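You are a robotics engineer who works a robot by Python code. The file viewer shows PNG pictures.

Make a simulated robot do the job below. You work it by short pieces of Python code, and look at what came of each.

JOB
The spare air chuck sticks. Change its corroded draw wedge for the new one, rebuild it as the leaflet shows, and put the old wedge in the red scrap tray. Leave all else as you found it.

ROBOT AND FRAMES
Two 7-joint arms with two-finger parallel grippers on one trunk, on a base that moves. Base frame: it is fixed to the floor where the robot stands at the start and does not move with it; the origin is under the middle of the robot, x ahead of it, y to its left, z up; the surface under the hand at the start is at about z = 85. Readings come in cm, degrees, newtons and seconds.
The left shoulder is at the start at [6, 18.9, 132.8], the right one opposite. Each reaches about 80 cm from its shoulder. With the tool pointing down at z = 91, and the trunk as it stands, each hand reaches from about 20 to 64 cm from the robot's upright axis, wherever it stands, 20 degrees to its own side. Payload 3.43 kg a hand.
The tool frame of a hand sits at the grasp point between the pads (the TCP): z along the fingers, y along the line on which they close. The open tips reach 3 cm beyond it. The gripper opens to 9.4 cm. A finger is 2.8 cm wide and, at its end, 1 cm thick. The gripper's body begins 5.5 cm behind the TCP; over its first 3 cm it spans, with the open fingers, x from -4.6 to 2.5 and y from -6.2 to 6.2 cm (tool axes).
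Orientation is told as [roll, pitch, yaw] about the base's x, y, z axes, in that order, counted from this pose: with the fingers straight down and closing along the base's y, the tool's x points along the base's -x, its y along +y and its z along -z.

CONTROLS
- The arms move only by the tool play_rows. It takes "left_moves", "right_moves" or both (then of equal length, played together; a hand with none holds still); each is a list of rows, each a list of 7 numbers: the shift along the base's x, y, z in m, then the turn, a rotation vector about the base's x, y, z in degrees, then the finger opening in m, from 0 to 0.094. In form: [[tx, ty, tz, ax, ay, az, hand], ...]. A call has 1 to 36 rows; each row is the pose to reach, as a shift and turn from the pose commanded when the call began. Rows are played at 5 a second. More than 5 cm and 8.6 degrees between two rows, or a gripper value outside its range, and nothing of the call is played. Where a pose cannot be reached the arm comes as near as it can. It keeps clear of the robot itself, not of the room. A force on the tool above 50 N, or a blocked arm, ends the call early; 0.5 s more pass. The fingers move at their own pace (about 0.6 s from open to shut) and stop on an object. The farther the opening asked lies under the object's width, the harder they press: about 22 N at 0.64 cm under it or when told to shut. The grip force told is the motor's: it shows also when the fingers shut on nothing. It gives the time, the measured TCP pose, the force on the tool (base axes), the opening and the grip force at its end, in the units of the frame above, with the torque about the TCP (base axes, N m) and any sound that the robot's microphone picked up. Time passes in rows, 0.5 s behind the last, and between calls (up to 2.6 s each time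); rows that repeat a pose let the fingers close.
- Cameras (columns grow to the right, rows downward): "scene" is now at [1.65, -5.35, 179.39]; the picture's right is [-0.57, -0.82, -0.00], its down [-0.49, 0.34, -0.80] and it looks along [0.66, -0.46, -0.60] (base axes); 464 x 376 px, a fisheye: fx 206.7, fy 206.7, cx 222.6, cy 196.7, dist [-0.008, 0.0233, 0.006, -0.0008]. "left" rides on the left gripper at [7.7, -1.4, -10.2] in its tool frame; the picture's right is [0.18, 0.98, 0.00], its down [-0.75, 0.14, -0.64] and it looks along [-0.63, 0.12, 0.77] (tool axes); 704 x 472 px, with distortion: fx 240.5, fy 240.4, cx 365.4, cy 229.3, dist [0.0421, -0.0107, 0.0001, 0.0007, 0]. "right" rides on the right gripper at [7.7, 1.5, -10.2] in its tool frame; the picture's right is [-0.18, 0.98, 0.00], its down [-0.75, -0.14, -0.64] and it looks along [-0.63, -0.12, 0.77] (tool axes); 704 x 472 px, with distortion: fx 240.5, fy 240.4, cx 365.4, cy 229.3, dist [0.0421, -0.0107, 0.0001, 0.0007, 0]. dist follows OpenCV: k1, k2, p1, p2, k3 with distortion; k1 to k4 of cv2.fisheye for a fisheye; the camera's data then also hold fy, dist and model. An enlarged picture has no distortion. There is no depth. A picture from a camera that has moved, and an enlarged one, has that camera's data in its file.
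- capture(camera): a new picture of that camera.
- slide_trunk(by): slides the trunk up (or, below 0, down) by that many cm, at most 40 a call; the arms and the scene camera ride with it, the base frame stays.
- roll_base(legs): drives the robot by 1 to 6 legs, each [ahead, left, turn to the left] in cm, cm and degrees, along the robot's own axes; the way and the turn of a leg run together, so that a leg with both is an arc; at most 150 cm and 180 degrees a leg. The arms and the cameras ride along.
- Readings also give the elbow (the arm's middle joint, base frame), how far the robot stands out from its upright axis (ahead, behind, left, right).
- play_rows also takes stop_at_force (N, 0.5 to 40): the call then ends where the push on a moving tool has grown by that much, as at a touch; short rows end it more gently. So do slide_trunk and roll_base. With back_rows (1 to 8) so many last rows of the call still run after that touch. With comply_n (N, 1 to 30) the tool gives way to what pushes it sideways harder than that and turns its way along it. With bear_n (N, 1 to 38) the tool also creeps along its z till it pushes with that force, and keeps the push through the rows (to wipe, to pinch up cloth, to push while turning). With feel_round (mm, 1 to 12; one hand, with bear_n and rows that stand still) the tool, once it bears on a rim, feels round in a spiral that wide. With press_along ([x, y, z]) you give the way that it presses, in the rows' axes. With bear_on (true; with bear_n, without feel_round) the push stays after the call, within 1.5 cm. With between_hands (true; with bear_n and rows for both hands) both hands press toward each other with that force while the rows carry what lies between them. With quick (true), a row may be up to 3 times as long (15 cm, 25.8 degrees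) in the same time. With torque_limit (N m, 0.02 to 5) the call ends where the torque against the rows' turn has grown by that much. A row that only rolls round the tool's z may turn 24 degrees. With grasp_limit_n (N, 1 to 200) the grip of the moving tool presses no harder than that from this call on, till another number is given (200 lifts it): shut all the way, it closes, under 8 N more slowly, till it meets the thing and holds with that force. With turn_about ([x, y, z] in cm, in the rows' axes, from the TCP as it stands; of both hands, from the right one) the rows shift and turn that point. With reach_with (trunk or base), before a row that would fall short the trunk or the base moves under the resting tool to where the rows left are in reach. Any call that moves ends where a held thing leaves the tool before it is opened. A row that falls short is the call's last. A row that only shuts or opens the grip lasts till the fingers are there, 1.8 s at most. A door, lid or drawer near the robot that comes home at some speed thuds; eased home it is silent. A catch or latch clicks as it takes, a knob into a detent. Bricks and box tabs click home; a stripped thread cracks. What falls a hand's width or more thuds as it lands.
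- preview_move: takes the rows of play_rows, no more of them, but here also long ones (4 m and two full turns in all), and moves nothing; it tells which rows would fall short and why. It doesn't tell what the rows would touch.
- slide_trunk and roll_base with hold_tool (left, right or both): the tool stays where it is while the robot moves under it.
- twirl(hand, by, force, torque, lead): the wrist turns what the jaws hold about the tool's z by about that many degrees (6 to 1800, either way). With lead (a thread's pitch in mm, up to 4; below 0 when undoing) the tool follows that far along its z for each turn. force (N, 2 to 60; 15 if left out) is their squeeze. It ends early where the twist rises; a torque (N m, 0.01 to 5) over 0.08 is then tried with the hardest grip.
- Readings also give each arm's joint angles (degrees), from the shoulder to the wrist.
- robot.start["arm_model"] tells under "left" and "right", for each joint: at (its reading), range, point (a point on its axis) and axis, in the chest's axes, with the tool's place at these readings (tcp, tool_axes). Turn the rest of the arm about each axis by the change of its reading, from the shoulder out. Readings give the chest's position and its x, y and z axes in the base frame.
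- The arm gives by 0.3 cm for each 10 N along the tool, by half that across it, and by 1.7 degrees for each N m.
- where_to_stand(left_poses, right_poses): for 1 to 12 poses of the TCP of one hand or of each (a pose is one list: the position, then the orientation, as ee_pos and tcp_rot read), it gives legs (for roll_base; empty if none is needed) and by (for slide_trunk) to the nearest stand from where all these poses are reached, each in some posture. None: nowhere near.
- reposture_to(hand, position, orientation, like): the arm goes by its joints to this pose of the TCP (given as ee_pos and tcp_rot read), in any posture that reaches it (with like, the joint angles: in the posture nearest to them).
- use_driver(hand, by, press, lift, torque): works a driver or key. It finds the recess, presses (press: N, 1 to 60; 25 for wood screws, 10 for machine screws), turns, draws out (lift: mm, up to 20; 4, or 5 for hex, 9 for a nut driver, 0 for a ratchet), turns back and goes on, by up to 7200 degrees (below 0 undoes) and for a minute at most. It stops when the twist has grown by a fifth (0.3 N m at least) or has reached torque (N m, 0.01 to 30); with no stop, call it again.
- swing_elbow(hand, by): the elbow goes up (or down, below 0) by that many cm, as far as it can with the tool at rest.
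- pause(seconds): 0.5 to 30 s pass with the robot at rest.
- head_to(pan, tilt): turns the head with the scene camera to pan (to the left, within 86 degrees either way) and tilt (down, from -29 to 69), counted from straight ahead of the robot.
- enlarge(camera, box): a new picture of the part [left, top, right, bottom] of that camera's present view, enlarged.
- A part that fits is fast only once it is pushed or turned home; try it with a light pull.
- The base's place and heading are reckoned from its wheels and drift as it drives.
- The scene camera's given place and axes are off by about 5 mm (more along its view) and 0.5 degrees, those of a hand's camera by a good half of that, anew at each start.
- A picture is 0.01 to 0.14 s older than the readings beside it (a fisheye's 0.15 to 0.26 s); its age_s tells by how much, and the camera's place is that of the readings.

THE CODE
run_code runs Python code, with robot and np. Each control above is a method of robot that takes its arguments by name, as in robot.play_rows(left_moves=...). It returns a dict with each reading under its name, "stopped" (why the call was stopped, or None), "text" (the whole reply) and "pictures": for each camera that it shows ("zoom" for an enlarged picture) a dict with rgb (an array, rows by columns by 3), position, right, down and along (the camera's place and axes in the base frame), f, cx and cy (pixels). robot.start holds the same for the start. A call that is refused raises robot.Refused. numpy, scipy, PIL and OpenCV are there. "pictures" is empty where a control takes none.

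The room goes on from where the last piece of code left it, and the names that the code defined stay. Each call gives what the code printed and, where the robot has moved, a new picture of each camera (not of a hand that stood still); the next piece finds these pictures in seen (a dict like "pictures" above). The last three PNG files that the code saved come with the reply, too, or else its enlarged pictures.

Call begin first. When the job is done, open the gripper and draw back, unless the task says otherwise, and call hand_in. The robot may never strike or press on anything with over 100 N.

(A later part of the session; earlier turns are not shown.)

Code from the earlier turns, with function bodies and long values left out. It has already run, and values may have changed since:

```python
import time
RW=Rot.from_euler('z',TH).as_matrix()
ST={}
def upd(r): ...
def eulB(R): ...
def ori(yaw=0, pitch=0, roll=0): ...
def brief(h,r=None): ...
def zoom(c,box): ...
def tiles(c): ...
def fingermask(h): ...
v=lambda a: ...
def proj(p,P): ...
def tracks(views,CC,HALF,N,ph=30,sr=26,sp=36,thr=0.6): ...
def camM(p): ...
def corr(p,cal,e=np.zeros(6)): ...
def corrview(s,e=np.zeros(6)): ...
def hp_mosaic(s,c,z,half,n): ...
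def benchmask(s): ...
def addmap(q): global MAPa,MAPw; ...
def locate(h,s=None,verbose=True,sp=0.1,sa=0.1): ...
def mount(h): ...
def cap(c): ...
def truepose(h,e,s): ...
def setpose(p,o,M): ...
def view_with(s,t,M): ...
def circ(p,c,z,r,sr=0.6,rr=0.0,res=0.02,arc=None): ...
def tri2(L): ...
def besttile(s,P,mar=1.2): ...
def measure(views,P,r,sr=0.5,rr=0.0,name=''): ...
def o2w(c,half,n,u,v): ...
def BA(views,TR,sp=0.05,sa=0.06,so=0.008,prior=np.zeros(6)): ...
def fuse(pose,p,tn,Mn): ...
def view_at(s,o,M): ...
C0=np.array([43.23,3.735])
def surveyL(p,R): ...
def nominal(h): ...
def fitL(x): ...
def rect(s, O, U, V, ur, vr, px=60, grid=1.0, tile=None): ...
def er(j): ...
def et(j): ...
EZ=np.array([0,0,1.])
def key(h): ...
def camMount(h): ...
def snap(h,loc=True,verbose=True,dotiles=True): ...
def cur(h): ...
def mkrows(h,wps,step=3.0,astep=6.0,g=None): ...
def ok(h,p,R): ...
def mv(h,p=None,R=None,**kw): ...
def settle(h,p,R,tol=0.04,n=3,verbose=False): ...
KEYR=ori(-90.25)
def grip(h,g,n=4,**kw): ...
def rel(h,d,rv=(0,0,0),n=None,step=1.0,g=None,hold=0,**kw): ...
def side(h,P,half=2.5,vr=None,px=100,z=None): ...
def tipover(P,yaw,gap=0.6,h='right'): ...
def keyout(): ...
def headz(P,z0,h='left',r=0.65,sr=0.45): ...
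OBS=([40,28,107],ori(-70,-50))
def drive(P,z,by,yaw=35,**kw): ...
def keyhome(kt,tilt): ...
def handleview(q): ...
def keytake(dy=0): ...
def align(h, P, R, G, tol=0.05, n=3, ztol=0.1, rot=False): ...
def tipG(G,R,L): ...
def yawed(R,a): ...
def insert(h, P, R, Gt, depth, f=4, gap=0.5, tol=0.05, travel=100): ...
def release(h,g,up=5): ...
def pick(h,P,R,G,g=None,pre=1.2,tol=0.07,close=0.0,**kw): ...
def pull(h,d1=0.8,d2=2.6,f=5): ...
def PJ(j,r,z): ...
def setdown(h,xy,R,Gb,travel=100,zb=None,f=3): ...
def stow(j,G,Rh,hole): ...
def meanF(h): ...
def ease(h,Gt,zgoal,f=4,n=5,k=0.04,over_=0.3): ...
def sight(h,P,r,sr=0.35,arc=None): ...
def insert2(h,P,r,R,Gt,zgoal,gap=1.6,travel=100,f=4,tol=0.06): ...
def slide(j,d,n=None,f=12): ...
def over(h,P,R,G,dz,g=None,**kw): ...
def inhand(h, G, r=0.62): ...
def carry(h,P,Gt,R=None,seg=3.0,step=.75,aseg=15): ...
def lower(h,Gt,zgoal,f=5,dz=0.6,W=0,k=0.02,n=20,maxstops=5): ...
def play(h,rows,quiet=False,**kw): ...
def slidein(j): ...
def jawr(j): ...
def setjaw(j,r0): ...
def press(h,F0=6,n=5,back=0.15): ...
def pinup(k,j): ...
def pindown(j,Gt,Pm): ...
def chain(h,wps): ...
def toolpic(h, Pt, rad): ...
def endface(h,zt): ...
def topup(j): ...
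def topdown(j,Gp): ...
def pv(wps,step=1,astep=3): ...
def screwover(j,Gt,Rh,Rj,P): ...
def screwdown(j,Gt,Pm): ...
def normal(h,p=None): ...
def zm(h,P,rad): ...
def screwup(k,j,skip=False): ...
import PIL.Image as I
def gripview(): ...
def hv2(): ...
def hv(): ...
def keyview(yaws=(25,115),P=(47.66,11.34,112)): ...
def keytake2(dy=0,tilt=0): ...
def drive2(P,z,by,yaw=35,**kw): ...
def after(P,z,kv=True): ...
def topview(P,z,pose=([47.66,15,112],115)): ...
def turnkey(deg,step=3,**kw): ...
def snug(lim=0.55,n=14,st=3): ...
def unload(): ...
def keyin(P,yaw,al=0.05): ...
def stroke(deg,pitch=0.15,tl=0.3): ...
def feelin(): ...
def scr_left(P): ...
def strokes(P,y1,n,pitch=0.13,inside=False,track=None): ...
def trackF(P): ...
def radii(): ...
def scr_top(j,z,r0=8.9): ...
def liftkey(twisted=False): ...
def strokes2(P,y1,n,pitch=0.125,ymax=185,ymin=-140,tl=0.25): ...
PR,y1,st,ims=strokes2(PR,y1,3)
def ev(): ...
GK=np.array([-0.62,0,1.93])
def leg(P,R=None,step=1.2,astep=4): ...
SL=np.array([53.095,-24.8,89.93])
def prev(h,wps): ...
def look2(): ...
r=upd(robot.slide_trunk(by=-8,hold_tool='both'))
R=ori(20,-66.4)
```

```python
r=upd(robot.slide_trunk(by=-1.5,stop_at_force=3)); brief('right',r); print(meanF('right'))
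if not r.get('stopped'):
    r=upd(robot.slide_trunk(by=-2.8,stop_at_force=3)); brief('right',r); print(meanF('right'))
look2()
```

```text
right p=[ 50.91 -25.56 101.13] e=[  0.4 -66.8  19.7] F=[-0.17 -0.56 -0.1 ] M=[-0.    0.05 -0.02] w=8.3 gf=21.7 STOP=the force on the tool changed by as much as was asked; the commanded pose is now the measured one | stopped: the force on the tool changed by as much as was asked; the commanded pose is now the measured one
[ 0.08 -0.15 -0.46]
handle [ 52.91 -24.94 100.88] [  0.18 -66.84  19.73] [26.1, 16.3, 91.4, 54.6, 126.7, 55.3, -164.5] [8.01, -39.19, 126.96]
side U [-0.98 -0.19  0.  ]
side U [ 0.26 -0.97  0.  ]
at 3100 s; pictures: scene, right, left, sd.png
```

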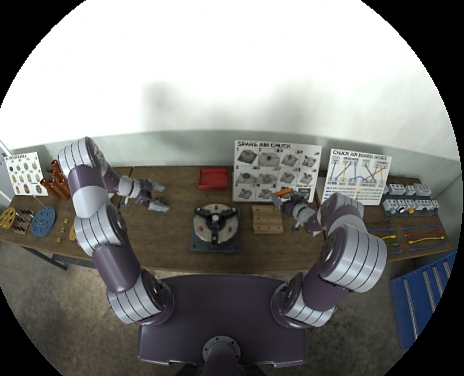

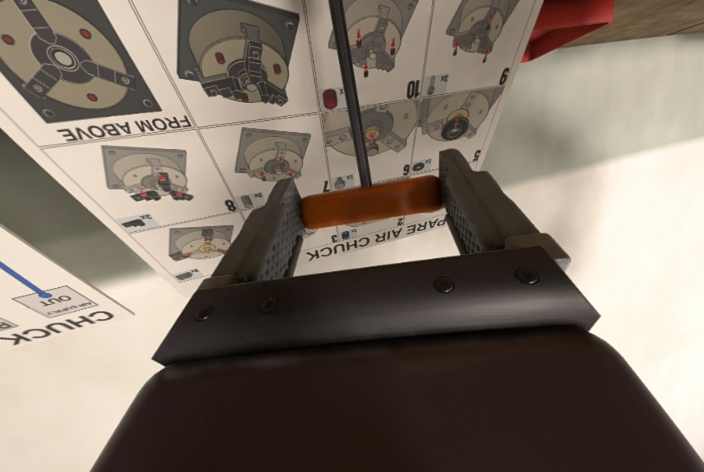

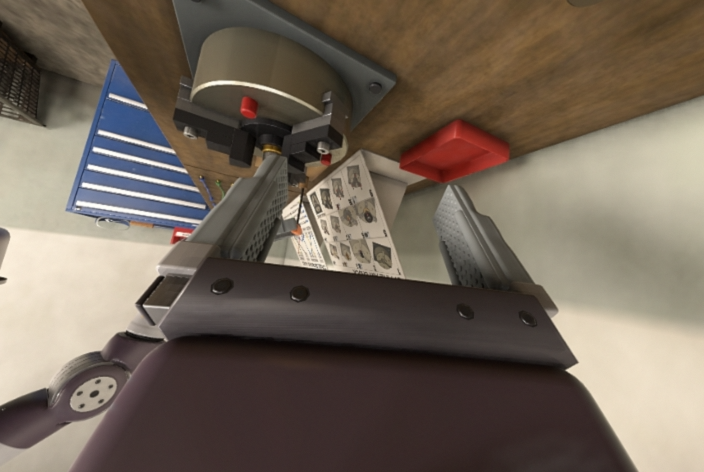

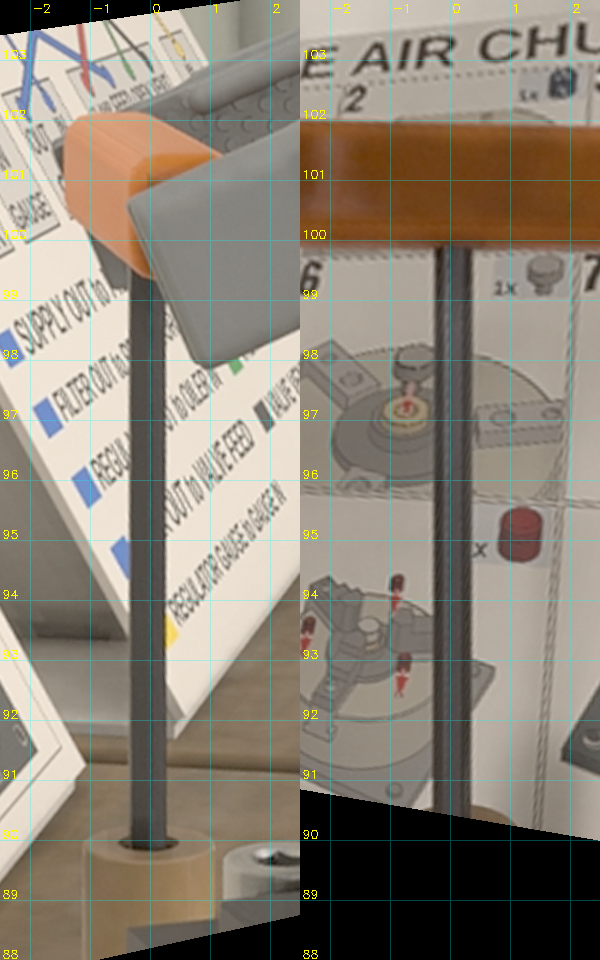

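```python
for i in range(6):
    z=(cur('right')[0]+cur('right')[1]@GK)[2]
    if z<97.15: break
    r=upd(robot.slide_trunk(by=-min(1.3,z-96.95),stop_at_force=4)); F=meanF('right'); print('handle z %.2f'%(cur('right')[0]+cur('right')[1]@GK)[2],F,r.get('stopped'))
    if F[2]>3: break
look2()
```

```text
handle z 99.57 [-0.3  -0.09 -0.51] None
handle z 98.28 [ 0.08 -0.1  -0.33] None
handle z 97.15 [-0.1  -0.47 -0.29] None
handle [ 52.8  -24.88  97.02] [  0.29 -66.67  19.46] [26.0, 16.8, 91.5, 54.1, 126.8, 55.3, -164.6] [7.99, -39.19, 123.22]
side U [-0.98 -0.19  0.  ]
side U [ 0.25 -0.97  0.  ]
at 3106 s; pictures: scene, right, left, sd.png
```

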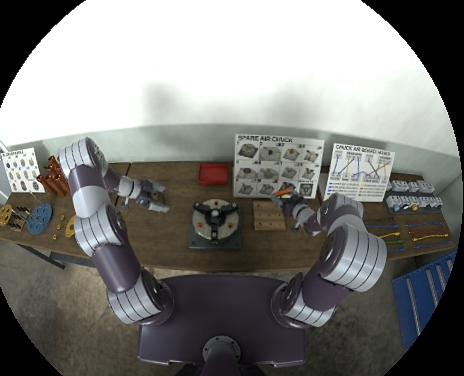

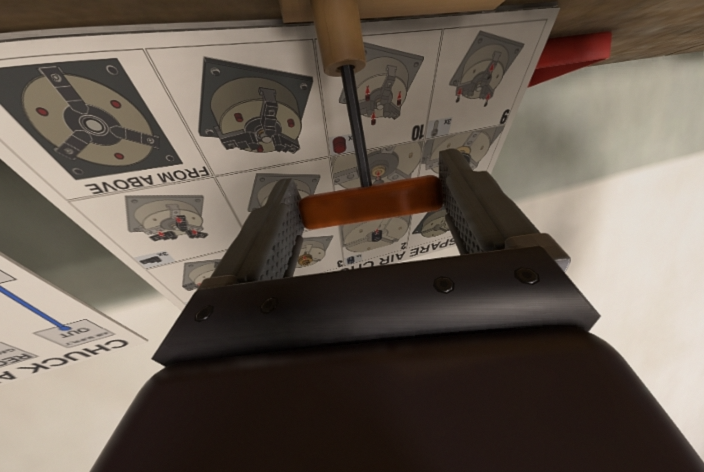

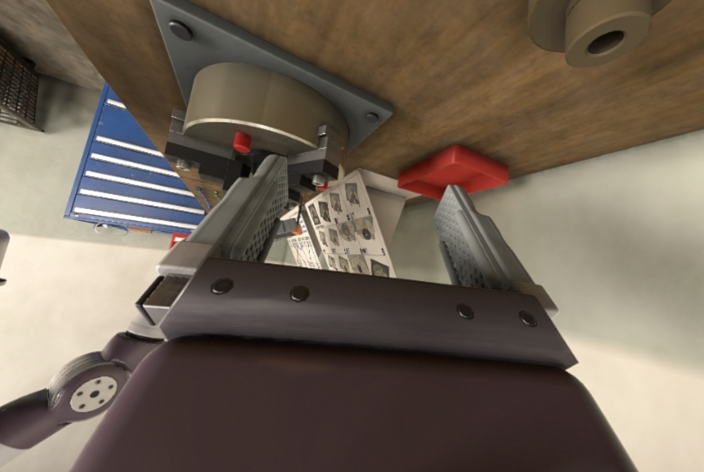

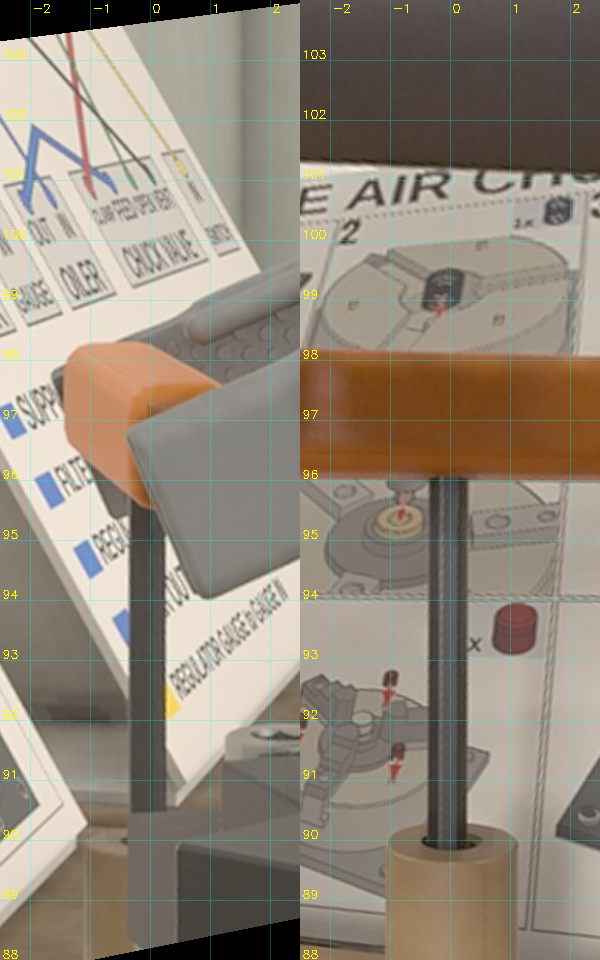

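```python
r=upd(robot.slide_trunk(by=-0.2,stop_at_force=3))
grip('right',0.094,4)
r=upd(robot.slide_trunk(by=3,stop_at_force=3)); brief('right',r)
r=upd(robot.slide_trunk(by=136.08-ST['chest position'][2])); brief('right',r); brief('left')
mv('right',[51,-26,110],ori(40,-50),astep=4,quiet=True); print(ST['right_joint angles'])
mv('right',[51,-27,110],ori(40,-20),astep=4,quiet=True); print(ST['right_joint angles'])
mv('right',[53,-24.8,108],ori(20,0),astep=4,quiet=True); print(ST['right_joint angles'])
mv('left',OBS[0],OBS[1],quiet=True)
mv('right',[53.1,-24.8,104],ori(-70),astep=8,quiet=True,g=0.04); print(ST['right_joint angles'],ST['chest position'])
q=snap('right'); I.fromarray(rect(zm('right',[53.1,-24.8,97],5.5),[53.1,-24.8,97.5],[0,-1,0],[1,0,0],(-6,6),(-3,3),80)).save('/tmp/h.png')
```

```text
right p=[ 50.85 -25.52  97.09] e=[  0.2 -66.8  19.6] F=[-0.1   0.39 -0.5 ] M=[ 0.04 -0.02 -0.03] w=9.41 gf=0.0 | left_mean force: [0.04, -0.02, 0.1] | right_mean force: [-0.19, -0.11, -0.28] | right joints allow a turn about the tool's z of: [330.0, -10.0]
right p=[ 51.04 -25.6  100.08] e=[  0.2 -66.8  19.6] F=[-0.36 -0.19 -0.6 ] M=[ 0.01 -0.01  0.01] w=9.41 gf=0.0
right p=[ 51.05 -25.42 110.17] e=[  0.2 -66.8  19.5] F=[ 0.34 -0.12  0.4 ] M=[ 0.04 -0.02  0.03] w=9.41 gf=0.0
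left p=[ 46.7   26.02 114.63] e=[  0.  -42.  -69.9] F=[-0.68  0.24  0.5 ] M=[0.01 0.01 0.  ] w=9.4 gf=0.0
[28.3, 23.5, 71.6, 58.5, 87.7, 45.5, -144.7]
[18.0, 31.9, 42.0, 75.1, 41.4, 26.1, -94.5]
[7.3, 48.8, 23.8, 70.7, -0.2, 36.6, -27.0]
[7.8, 55.4, 24.2, 66.1, 0.3, 34.5, 62.1] [8.07, -39.2, 136.33]
locate n 125 e [-0.07  0.14 -0.05 -0.11 -0.09  0.01] sd [0.01 0.01 0.01 0.02 0.02 0.01] res 0.004
right true [ 53.13 -24.87 103.78] [ -0.26   0.15 -69.86] read [ 53.15 -24.96 103.75]
at 3122 s; pictures: scene, right, left, h.png
```

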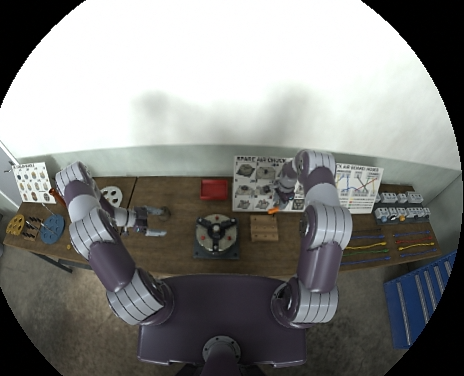

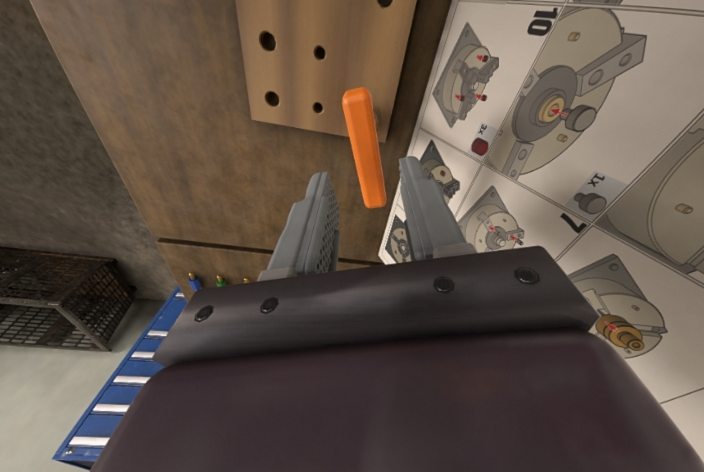

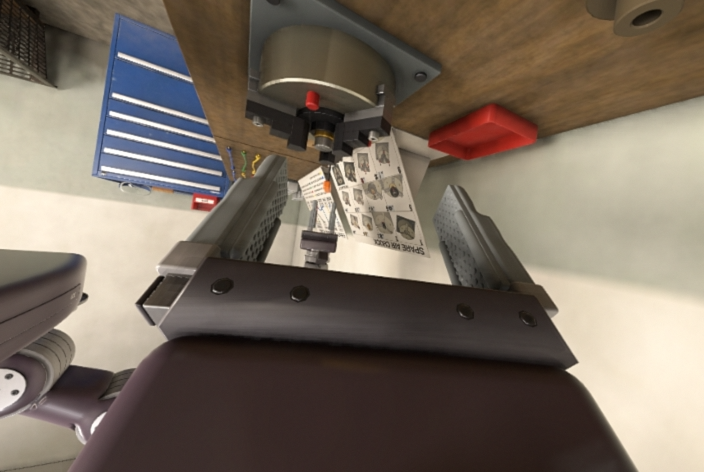

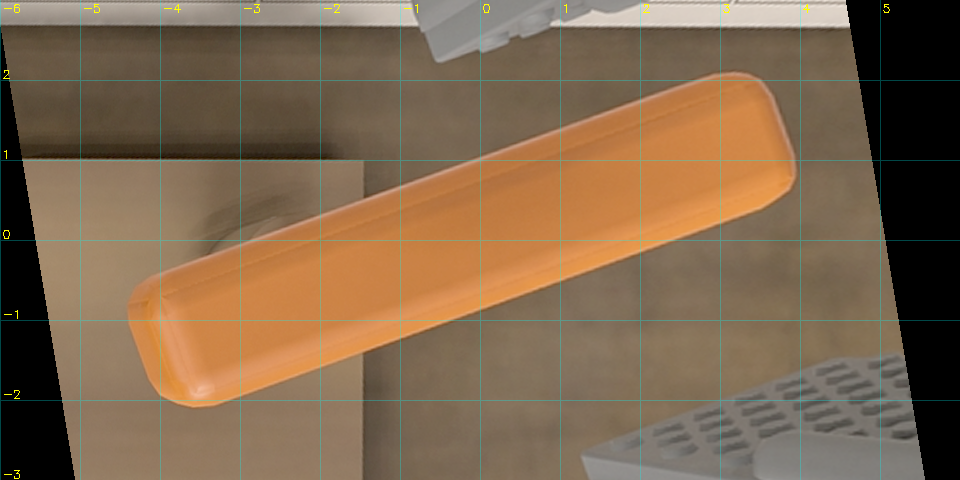

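```python
Rk=ori(-70.5); tgt=np.array([53.12,-24.77,96.0])
mv('right',tgt+[0,0,3],Rk,step=1.5,quiet=True,g=0.04)
mv('right',tgt,Rk,step=1,quiet=True,stop_at_force=4)
for i in range(3):
    q=snap('right',verbose=False); d=tgt-q['tcp'][0]; print(d,eulB(q['tcp'][1]))
    if np.abs(d).max()<0.08: break
    rel('right',d,quiet=True)
grip('right',0.0,5)
def hv():
    z=zoom('right',[310,120,430,275]); im=z['rgb']
    return np.array(I.fromarray(im).resize((300,int(300*im.shape[0]/im.shape[1]))))
ims=[hv()]
rel('right',[0,0,1.5],step=.5,stop_at_force=8); ims.append(hv())
for s in (1,-1):
    rel('right',[0,0,0.8*s],rv=(0,0,-20*s),quiet=True); rel('right',[0,0,-0.8*s],rv=(0,0,20*s),quiet=True); ims.append(hv())
upd(robot.pause(seconds=6)); ims.append(hv()); brief('right')
I.fromarray(np.hstack(ims)).save('/tmp/hv.png')
```

```text
[ 0.05 -0.08  0.03] [ -0.15  -0.44 -70.83]
[ 0.04 -0.08  0.02] [ -0.15  -0.44 -70.84]
right p=[ 53.1  -24.82  96.15] e=[ -0.1  -0.4 -70.8] F=[ 1.16 -0.53 -0.4 ] M=[0.01 0.   0.01] w=2.17 gf=21.7 | left_mean force: [0.01, -0.28, 0.31] | right_mean force: [-0.01, 0.12, 0.3] | right joints allow a turn about the tool's z of: [100.0, -230.0]
right p=[ 53.01 -24.81  97.58] e=[ -0.1  -0.4 -70.8] F=[ 0.68  0.17 -1.2 ] M=[ 0.   -0.02  0.01] w=2.17 gf=21.5 | right joints allow a turn about the tool's z of: [100.0, -230.0]
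right p=[ 52.97 -24.78  97.58] e=[ -0.1  -0.5 -70.6] F=[-0.56 -1.07  0.2 ] M=[-0.04 -0.   -0.04] w=2.17 gf=21.7
at 3140 s; pictures: scene, right, hv.png
```

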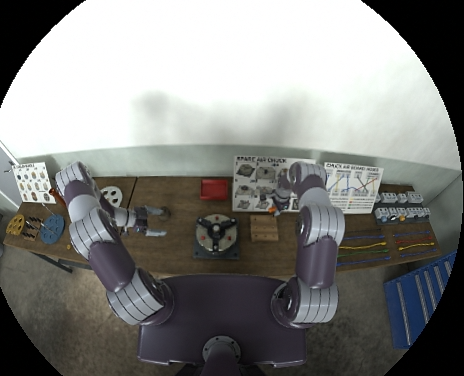

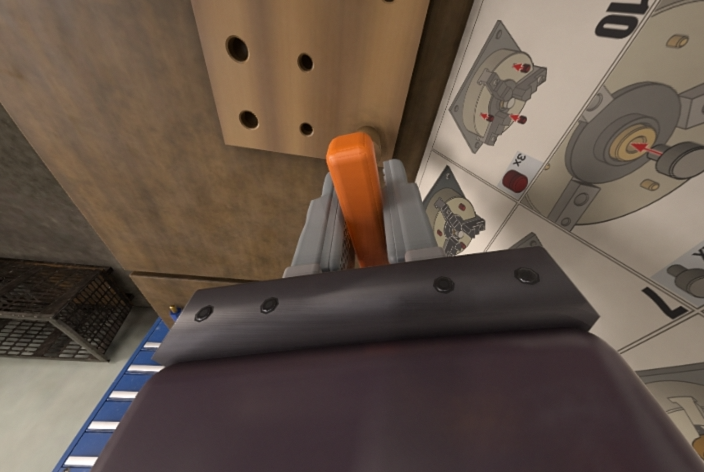

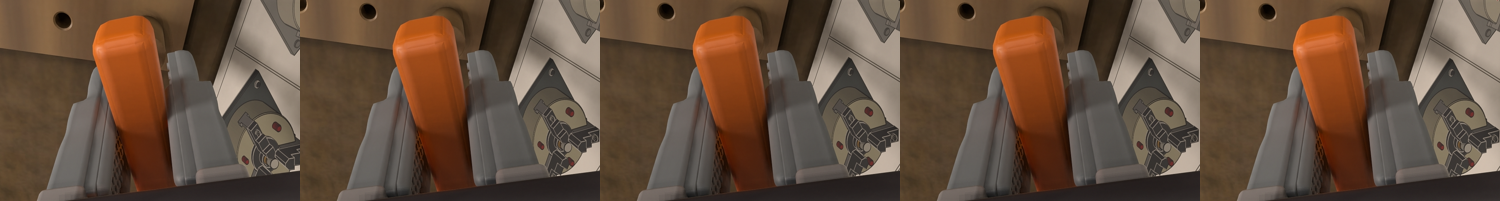

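```python
ims=[]
rel('right',[0,0,4.5],step=1,stop_at_force=8); ims.append(hv())
mv('right',[50,-19,104],ori(-35),step=1.5,astep=4,quiet=True); ims.append(hv())
mv('right',[50,-14,110],ori(0),step=1.5,astep=4,quiet=True); ims.append(hv())
def keyview(yaws=(25,115),P=(47.66,11.34,110),kl=10.3):
    a=[]
    for y in yaws:
        mv('right',P,ori(y),astep=6,step=2,quiet=True); q=snap('right',verbose=False); p,R=q['tcp']; tip=p+R[:,2]*kl
        z=zm('left',tip+[0,0,2],5); d=tip-z['position']; d[2]=0; d/=np.linalg.norm(d); U=np.cross(d,EZ); U-=R[:,2]*(U@R[:,2])
        print('U in tool',U@R); a.append(rect(z,p,U,-R[:,2],(-1.5,1.5),(-12,-5.5),110,0.5))
    return np.hstack(a)
snap('left',verbose=False)
I.fromarray(keyview()).save('/tmp/kv.png'); ims.append(hv())
I.fromarray(np.hstack(ims)).save('/tmp/hv.png')
```

```text
right p=[ 53.04 -24.73 102.04] e=[ -0.1  -0.5 -70.6] F=[-0.32  0.02 -0.3 ] M=[-0.01  0.01 -0.01] w=2.17 gf=21.3 | right joints allow a turn about the tool's z of: [100.0, -230.0]
U in tool [ 1. -0.  0.]
U in tool [ 0.02  1.   -0.  ]
at 3153 s; pictures: scene, right, kv.png, hv.png
```

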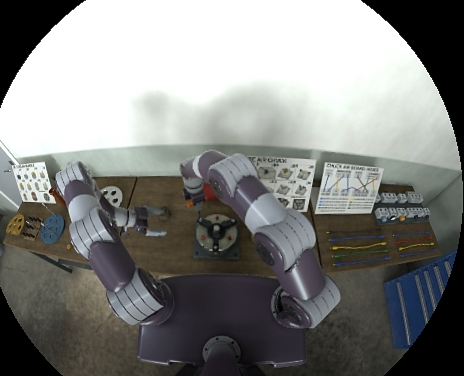

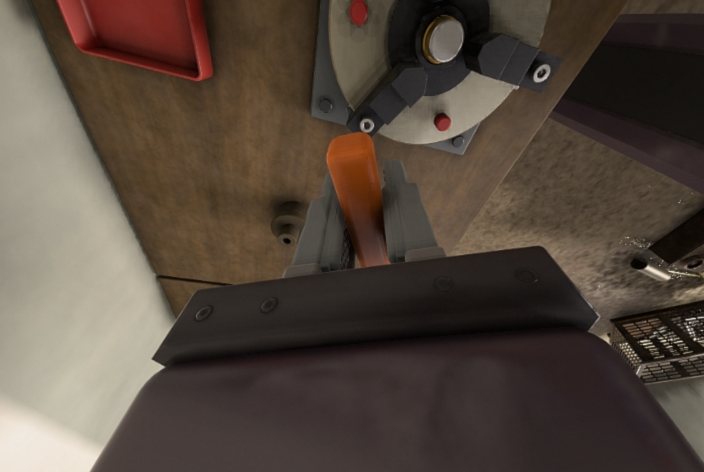

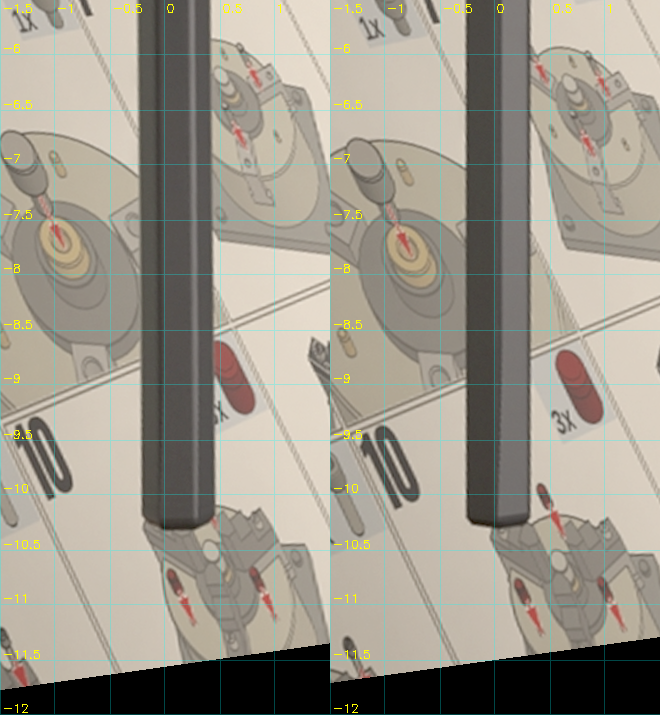

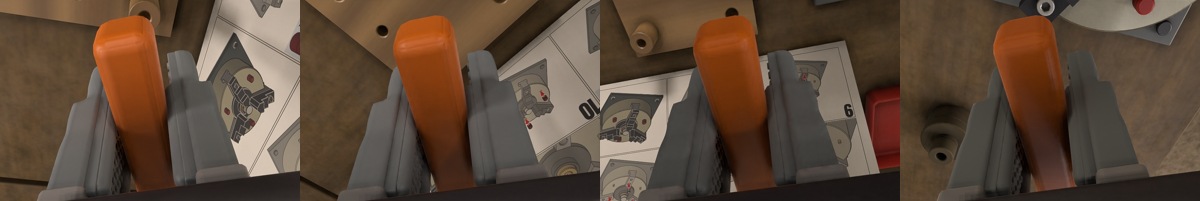

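```python
KT=np.array([0.12,0.03,10.26])
mv('right',[50,3,110],ori(50),astep=6,step=2,quiet=True)
topview(PR,95.86,([53,-4.5,110],0))
mv('right',[47.58,-3.92,109.5],ori(85),astep=7,quiet=True,step=2)
PR=np.array([47.58,-3.92,95.86])
for tr in range(2):
    z=keyin(PR,167.5)
    if PR[2]-z>0.27: break
    rel('right',[0,0,1.0],quiet=True)
ims=[side('left',PR,1.0,(94.8,98),100)]
if PR[2]-z>0.27:
    for k in range(3):
        d,y1,st=stroke(101,0.125,0.25); PR[2]-=0.125*d/360
        if st: break
ims.append(side('left',PR,1.0,(94.8,98),100))
I.fromarray(np.hstack(ims)).save('/tmp/sd.png'); I.fromarray(hv()).save('/tmp/hv.png')
```

```text
head seen [47.58 -3.93 95.86]
 tip off [-0.05 -0.01  0.02] yaw [ -0.11  -0.31 167.79]
 tip [47.5  -3.97 95.39] depth 0.47 [ 0.35 -0.27 -0.59] stop
side U [-0.96 -0.3   0.  ]
 turned 101 to yaw 66.5 tip [47.44 -3.96 95.42] M [-0.16  0.01  0.04] F [-0.22 -2.43  3.  ] None
 turned 101 to yaw -34.6 tip [47.45 -4.04 95.39] M [ 0.23 -0.    0.  ] F [-0.27  2.72  2.1 ] None
 turned 101 to yaw -135.3 tip [47.53 -3.96 95.29] M [ 0.13 -0.11  0.02] F [2.08 1.55 2.  ] None
side U [-0.96 -0.3   0.  ]
at 3177 s; pictures: scene, right, h.png, sd.png, hv.png
```

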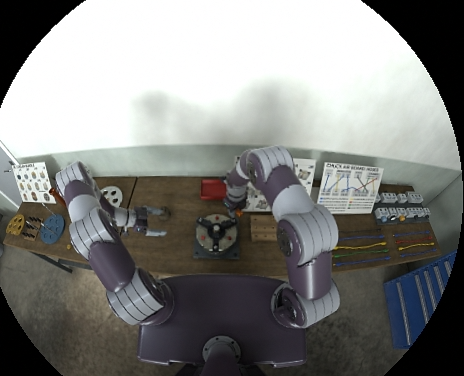

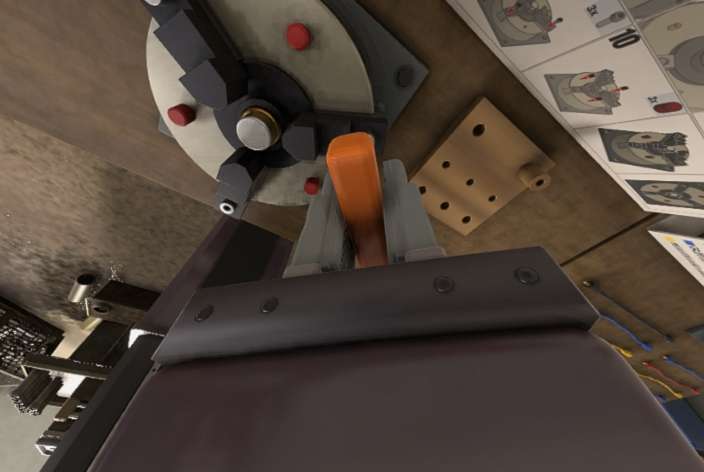

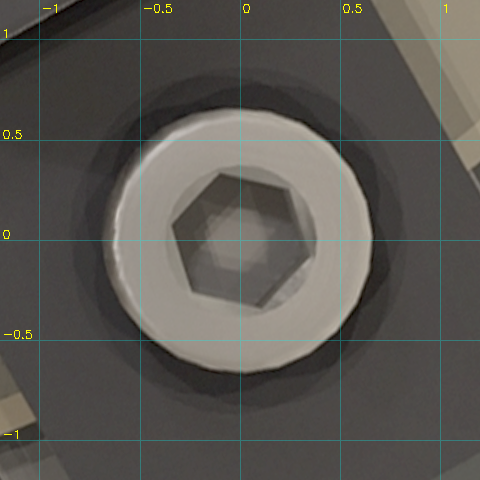

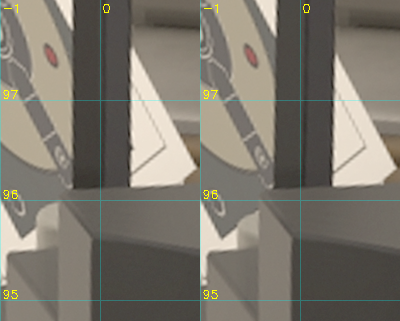

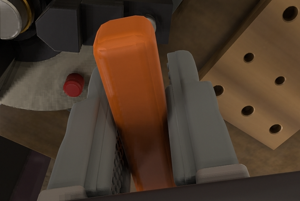

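```python
t0=time.time()
PR,y1,st,ims=strokes2(PR,y1,2); print(st,y1,time.time()-t0)
ims.append(side('left',PR,1.0,(94.8,98),100))
I.fromarray(np.hstack(ims)).save('/tmp/sd.png'); I.fromarray(hv()).save('/tmp/hv.png')
```

```text
side U [-0.96 -0.3   0.  ]
 tip off [-0.01  0.    0.03] yaw [  0.11  -0.07 167.71]
 tip [47.43 -3.85 95.33] depth 0.42 [-0.31 -0.28 -0.66] stop
 turned 103 to yaw 65.0 tip [47.38 -4.06 95.25] M [ 0.18 -0.02  0.  ] F [-0.51  2.04 -0.7 ] None
 turned 102 to yaw -37.4 tip [47.33 -3.94 95.22] M [0.02 0.03 0.01] F [0.51 0.02 0.3 ] None
 turned 103 to yaw -140.1 tip [47.53 -3.9  95.15] M [ 0.02 -0.22  0.04] F [1.94 0.9  0.6 ] None
head est 95.64791666666667
side U [-0.96 -0.3   0.  ]
 tip off [-0.   -0.01  0.08] yaw [ -0.01   0.   162.74]
 tip [47.45 -3.87 95.19] depth 0.46 [ 0.46 -0.17 -0.28] stop
 turned 101 to yaw 61.7 tip [47.5  -3.98 95.17] M [0.03 0.01 0.03] F [ 0.29  0.07 -0.3 ] None
 turned 101 to yaw -39.3 tip [47.41 -4.   95.16] M [-0.    0.01  0.02] F [ 0.19 -0.36 -1.4 ] None
 turned 101 to yaw -140.1 tip [47.54 -3.87 95.09] M [ 0.1  -0.06 -0.02] F [1.02 0.46 2.3 ] None
head est 95.54277777777779
None -140.1 270.74291229248047
side U [-0.96 -0.3   0.  ]
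at 3233 s; pictures: scene, right, sd.png, hv.png
```

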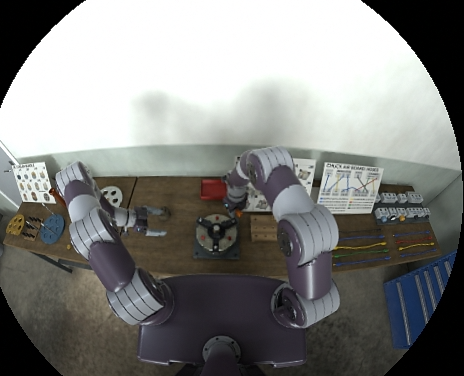

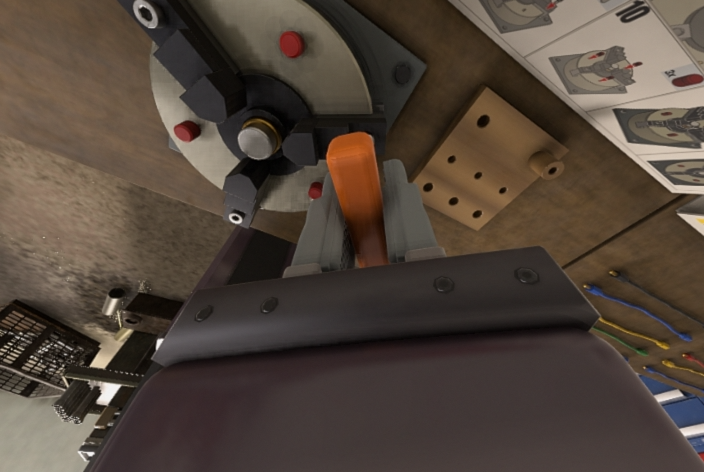

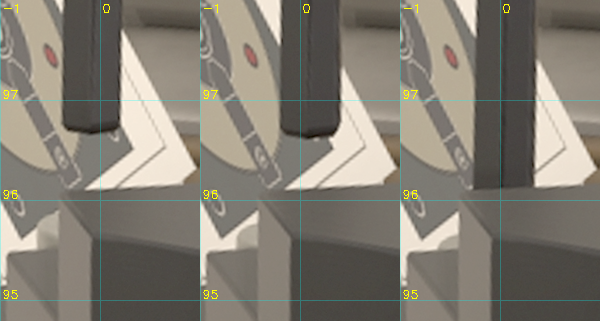

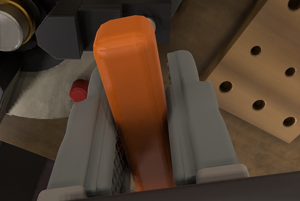

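```python
PR,y1,st,ims=strokes2(PR,y1,1); print(st,y1)
if st and 'torque' in st and y1>-40:
    snug(lim=0.72,n=22,st=4)
ims.append(side('left',PR,1.0,(94.8,98),100))
I.fromarray(np.hstack(ims)).save('/tmp/sd.png'); I.fromarray(hv()).save('/tmp/hv.png')
```

```text
side U [-0.96 -0.3   0.  ]
 tip off [ 0.    0.04 -0.1 ] yaw [ -0.01  -0.04 162.85]
 tip [47.39 -4.03 95.13] depth 0.41 [-0.88 -0.74 -0.13] stop
 turned 101 to yaw 62.0 tip [47.45 -4.   95.04] M [0.02 0.08 0.16] F [-0.39 -0.92 -0.3 ] None
right p=[ 47.82  -4.02 105.34] e=[ 0.5  1.  16.3] F=[-2.01 -0.2  -1.3 ] M=[ 0.03  0.14 -0.02] w=2.19 gf=22.2 STOP=stopped in row 7 (right hand): the torque grew by the amount asked; the commanded pose is now the measured one | right joints allow a turn about the tool's z of: [170.0, -170.0] | stopped in row 7 (right hand): the torque grew by the amount asked; the commanded pose is now the measured one
 turned 46 to yaw 16.3 tip [47.5  -3.99 95.08] M [ 0.03  0.14 -0.02] F [-2.01 -0.2  -1.3 ] stopped in row 7 (right hand): the torque grew by the amount asked; the commanded pose is now the measured one
head est 95.49190972222223
stopped in row 7 (right hand): the torque grew by the amount asked; the commanded pose is now the measured one 16.299999999999997
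4 yaw 12.9 M [ 0.01 -0.06  0.46] F [-1.5   0.65 -0.4 ] w 2.19 21.5 None
side U [-0.96 -0.3   0.  ]
at 3258 s; pictures: scene, right, sd.png, hv.png
```

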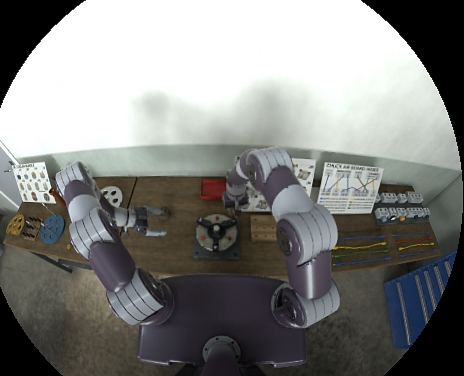

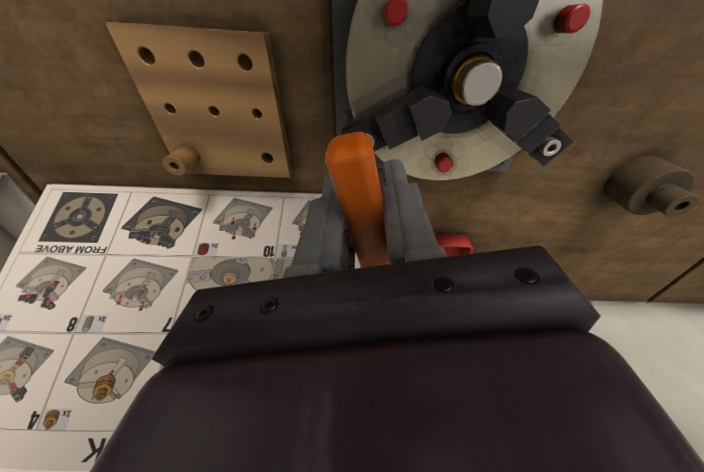

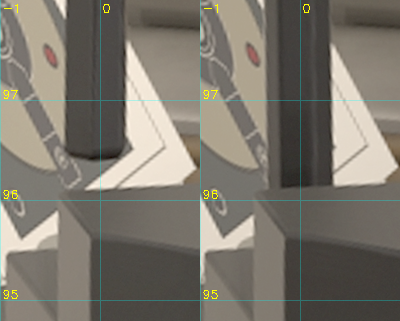

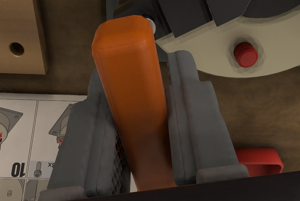

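```python
def snug(lim=0.55,n=14,st=3,wmax=2.4):
    tot=0; Ms=[]
    for i in range(n):
        r=turnkey(-st); tot+=st; p,R=cur('right')
        M=np.array(ST['right_moment'])@RW; F=np.array(ST['right_force'])@RW; Ms.append(M[2])
        print(tot,'yaw %.1f'%eulB(R)[2],'M',M,'F',F,'w',ST['right_grip_width'],r.get('stopped'))
        if np.mean(Ms[-2:])>=lim or ST['right_grip_width']>wmax: break
    return tot
snug(lim=0.7,n=14,st=4)
print(liftkey(True)); rel('right',[0,0,2.5],quiet=True)
I.fromarray(hv()).save('/tmp/hv.png')
```

```text
4 yaw 8.8 M [ 0.07 -0.14  0.47] F [-0.44  2.16 -1.7 ] w 2.2 None
8 yaw 5.3 M [-0.01 -0.12  0.49] F [-1.33  0.39 -0.1 ] w 2.2 None
12 yaw 1.0 M [ 0.01 -0.03  0.48] F [-1.82 -0.56  2.5 ] w 2.2 None
16 yaw -2.8 M [-0.09 -0.08  0.53] F [-1.38  2.23  0.1 ] w 2.2 None
20 yaw -7.1 M [ 0.07 -0.07  0.55] F [-0.71  3.22 -0.8 ] w 2.2 None
24 yaw -10.7 M [ 0.02 -0.1   0.56] F [-0.75  0.53 -0.8 ] w 2.2 None
28 yaw -15.1 M [-0.03 -0.09  0.6 ] F [-1.48  1.79  0.1 ] w 2.19 None
32 yaw -19.3 M [-0.01 -0.07  0.66] F [-2.21  1.4   0.2 ] w 2.19 None
36 yaw -23.1 M [-0.01 -0.07  0.68] F [-2.18  0.48  0.3 ] w 2.25 None
40 yaw -27.2 M [ 0.03 -0.01  0.7 ] F [-1.29  3.08  0.2 ] w 2.26 None
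44 yaw -31.0 M [-0.   -0.03  0.7 ] F [-0.63 -0.36 -0.8 ] w 2.3 None
  lift stop at 0.23 [1.26 0.35 2.37]
True
at 3276 s; pictures: scene, right, hv.png
```

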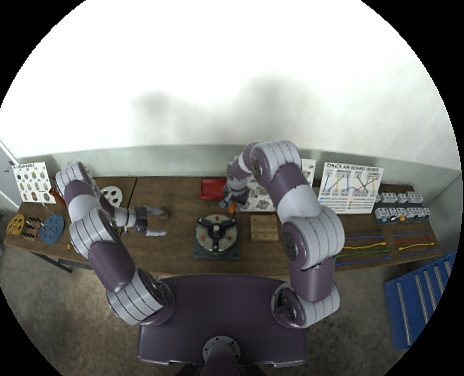

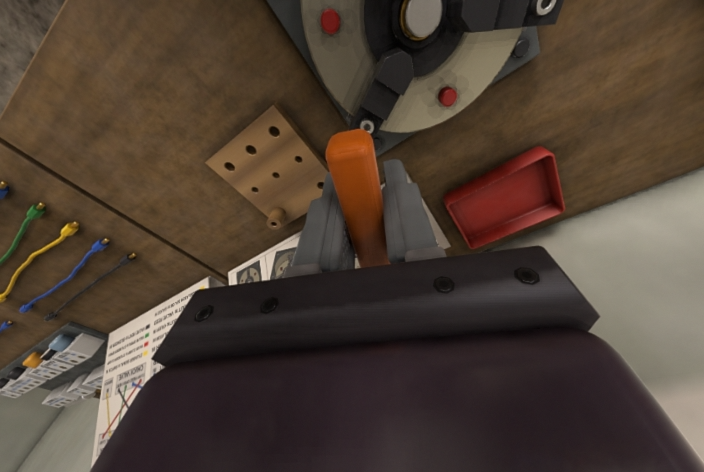

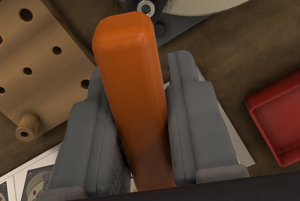

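```python
mv('right',[47.6,-3.9,110],None,quiet=True)
I.fromarray(keyview((115,25))).save('/tmp/kv.png')
```

```text
U in tool [ 0.01  1.   -0.  ]
U in tool [ 1.   -0.01 -0.  ]
at 3285 s; pictures: scene, right, kv.png
```

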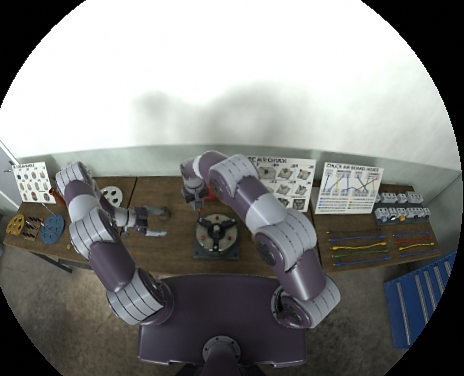

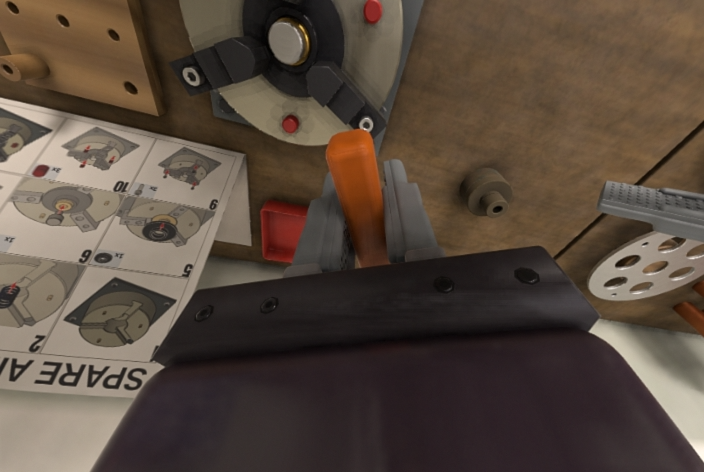

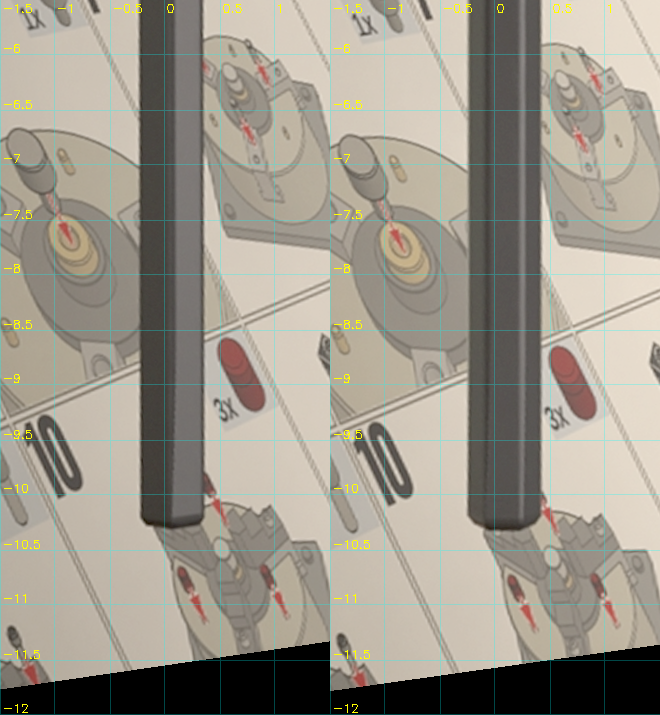

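```python
KT=np.array([0.09,0.06,10.27])
mv('right',[50,-14,110],ori(-10),astep=5,step=2,quiet=True)
tipT=np.array([53.095,-24.8,90.6]); T=tipT-KEYR@KT
mv('right',T+[0,0,3],KEYR,astep=5,step=1.5,quiet=True); mv('right',T,KEYR,quiet=True,step=1)
for i in range(3):
    q=snap('right',verbose=False); p,Rr=q['tcp']; d=tipT-(p+Rr@KT); print('tip off',d)
    if np.abs(d[:2]).max()<0.06: break
    rel('right',d,quiet=True)
r=rel('right',[0,0,-2],step=.4,stop_at_force=4)
if not r.get('stopped'):
    r=rel('right',[0,0,-3.1],step=.4,stop_at_force=4); p,Rr=cur('right'); t=p+Rr@KT; print('tip',t)
    if t[2]<86.2:
        grip('right',0.04,4); rel('right',[0,0,7],quiet=True)
q=snap('right'); I.fromarray(handleview(q)).save('/tmp/h.png')
```

```text
tip off [ 0.02 -0.14 -0.12]
tip off [0.01 0.02 0.  ]
right p=[ 53.06 -25.06  98.9 ] e=[ -0.1   0.  -90.2] F=[-0.44 -0.32  0.6 ] M=[ 0.    0.   -0.01] w=2.17 gf=22.0 | right joints allow a turn about the tool's z of: [90.0, -250.0]
right p=[ 53.06 -24.95  95.99] e=[  0.    0.  -90.2] F=[-0.24 -0.27 -0.7 ] M=[-0.01  0.01 -0.01] w=2.17 gf=22.0 STOP=stopped in row 8 (right hand): the force on the tool changed by as much as was asked; the commanded pose now lies on the row's line, as far along as the tool got | right joints allow a turn about the tool's z of: [90.0, -250.0] | stopped in row 8 (right hand): the force on the tool changed by as much as was asked; the commanded pose now lies on the row's line, as far along as the tool got
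tip [ 53.12 -24.86  85.72]
right p=[ 52.99 -24.9   96.05] e=[ -0.1   0.  -90.1] F=[-0.41  0.41 -0.5 ] M=[-0.   -0.02  0.01] w=3.97 gf=0.0 | left_mean force: [0.11, 0.12, -0.11] | right_mean force: [-0.03, -0.12, -0.1] | right joints allow a turn about the tool's z of: [90.0, -250.0]
locate n 93 e [-0.05  0.07 -0.09 -0.04 -0.03 -0.  ] sd [0.01 0.02 0.01 0.03 0.02 0.02] res 0.011
right true [ 52.99 -24.88 103.02] [  0.02  -0.09 -90.15] read [ 52.88 -25.04 103.07]
at 3301 s; pictures: scene, right, h.png
```

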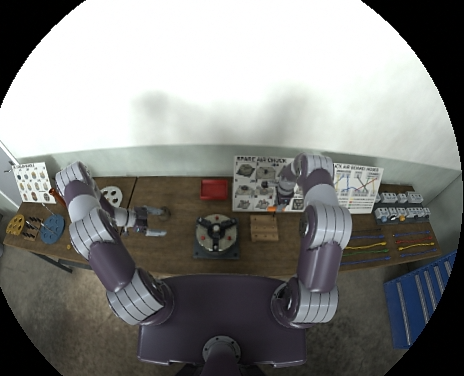

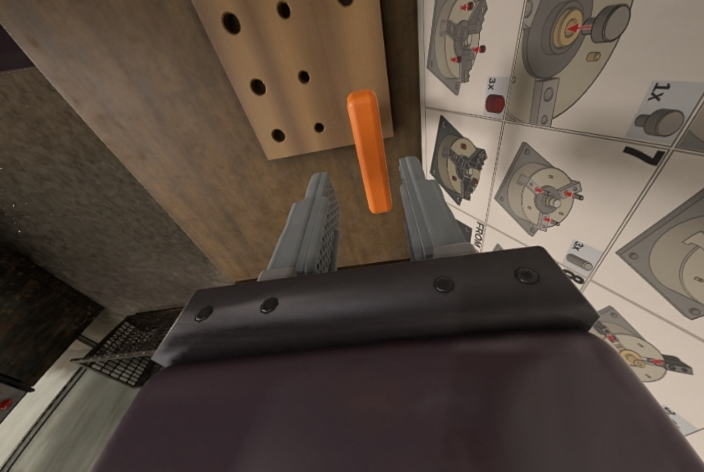

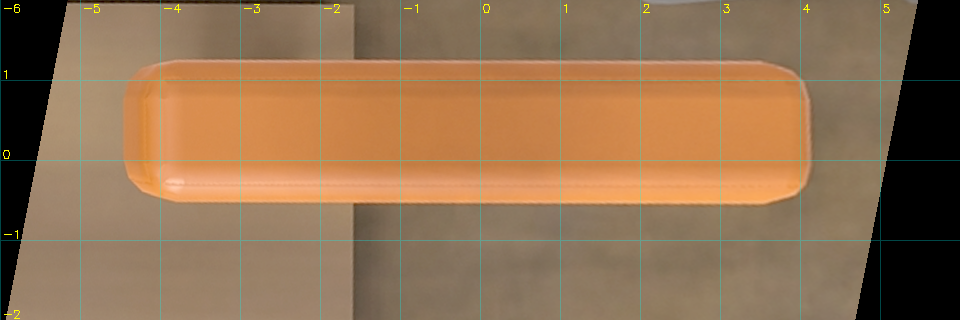

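```python
mv('right',[52,-20,110],None,quiet=True,g=0.0)
mv('right',[47,0,112],ori(0),astep=8,quiet=True)
mv('right',[41,3.5,114],ori(0),astep=8,quiet=True)
q=snap('right')
ZH={'F':95.5,'L':95.5,'R':95.5}
S=radii()
I.fromarray(rect(zm('right',[43.23,3.735,95],11),[43.23,3.735,95.5],[0,-1,0],[1,0,0],(-11,11),(-11,11),42)).save('/tmp/top.png')
mv('right',[49,3.0,112],ori(0),astep=8,quiet=True)
q=snap('right')
for j in 'LR':
    P=PJ(j,8.8,95.5); c=circ(zm('right',P,1.5),P,95.5,.65,.4); d=c[0][:2]-np.array(C0[:2]); print(j,'r %.2f t %.2f'%(d@er(j)[:2],d@et(j)[:2]))
snap('left',verbose=False)
I.fromarray(side('left',np.array([43.23,3.735,94]),11,(86,99),42)).save('/tmp/sd.png')
```

```text
locate n 420 e [ 0.01  0.06  0.03 -0.07 -0.02  0.04] sd [0.   0.   0.   0.   0.01 0.  ] res 0.003
right true [ 40.94   3.37 113.8 ] [ 0.21 -0.02 -0.12] read [ 40.85   3.23 113.69]
F [34.34  3.82 95.5 ] r 8.89 t -0.04 score 0.634
L [47.67 11.3  95.5 ] r 8.77 t -0.02 score 0.565
R [47.6  -3.95 95.5 ] r 8.84 t -0.02 score 0.589
locate n 336 e [ 0.02  0.02 -0.06 -0.02  0.01 -0.02] sd [0.   0.   0.   0.   0.01 0.  ] res 0.004
right true [ 49.09   3.08 112.2 ] [ 0.27  0.28 -0.12] read [ 48.98   2.99 112.29]
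L r 8.77 t -0.01
R r 8.83 t -0.02
side U [-0.97 -0.25  0.  ]
at 3308 s; pictures: scene, right, top.png, sd.png
```

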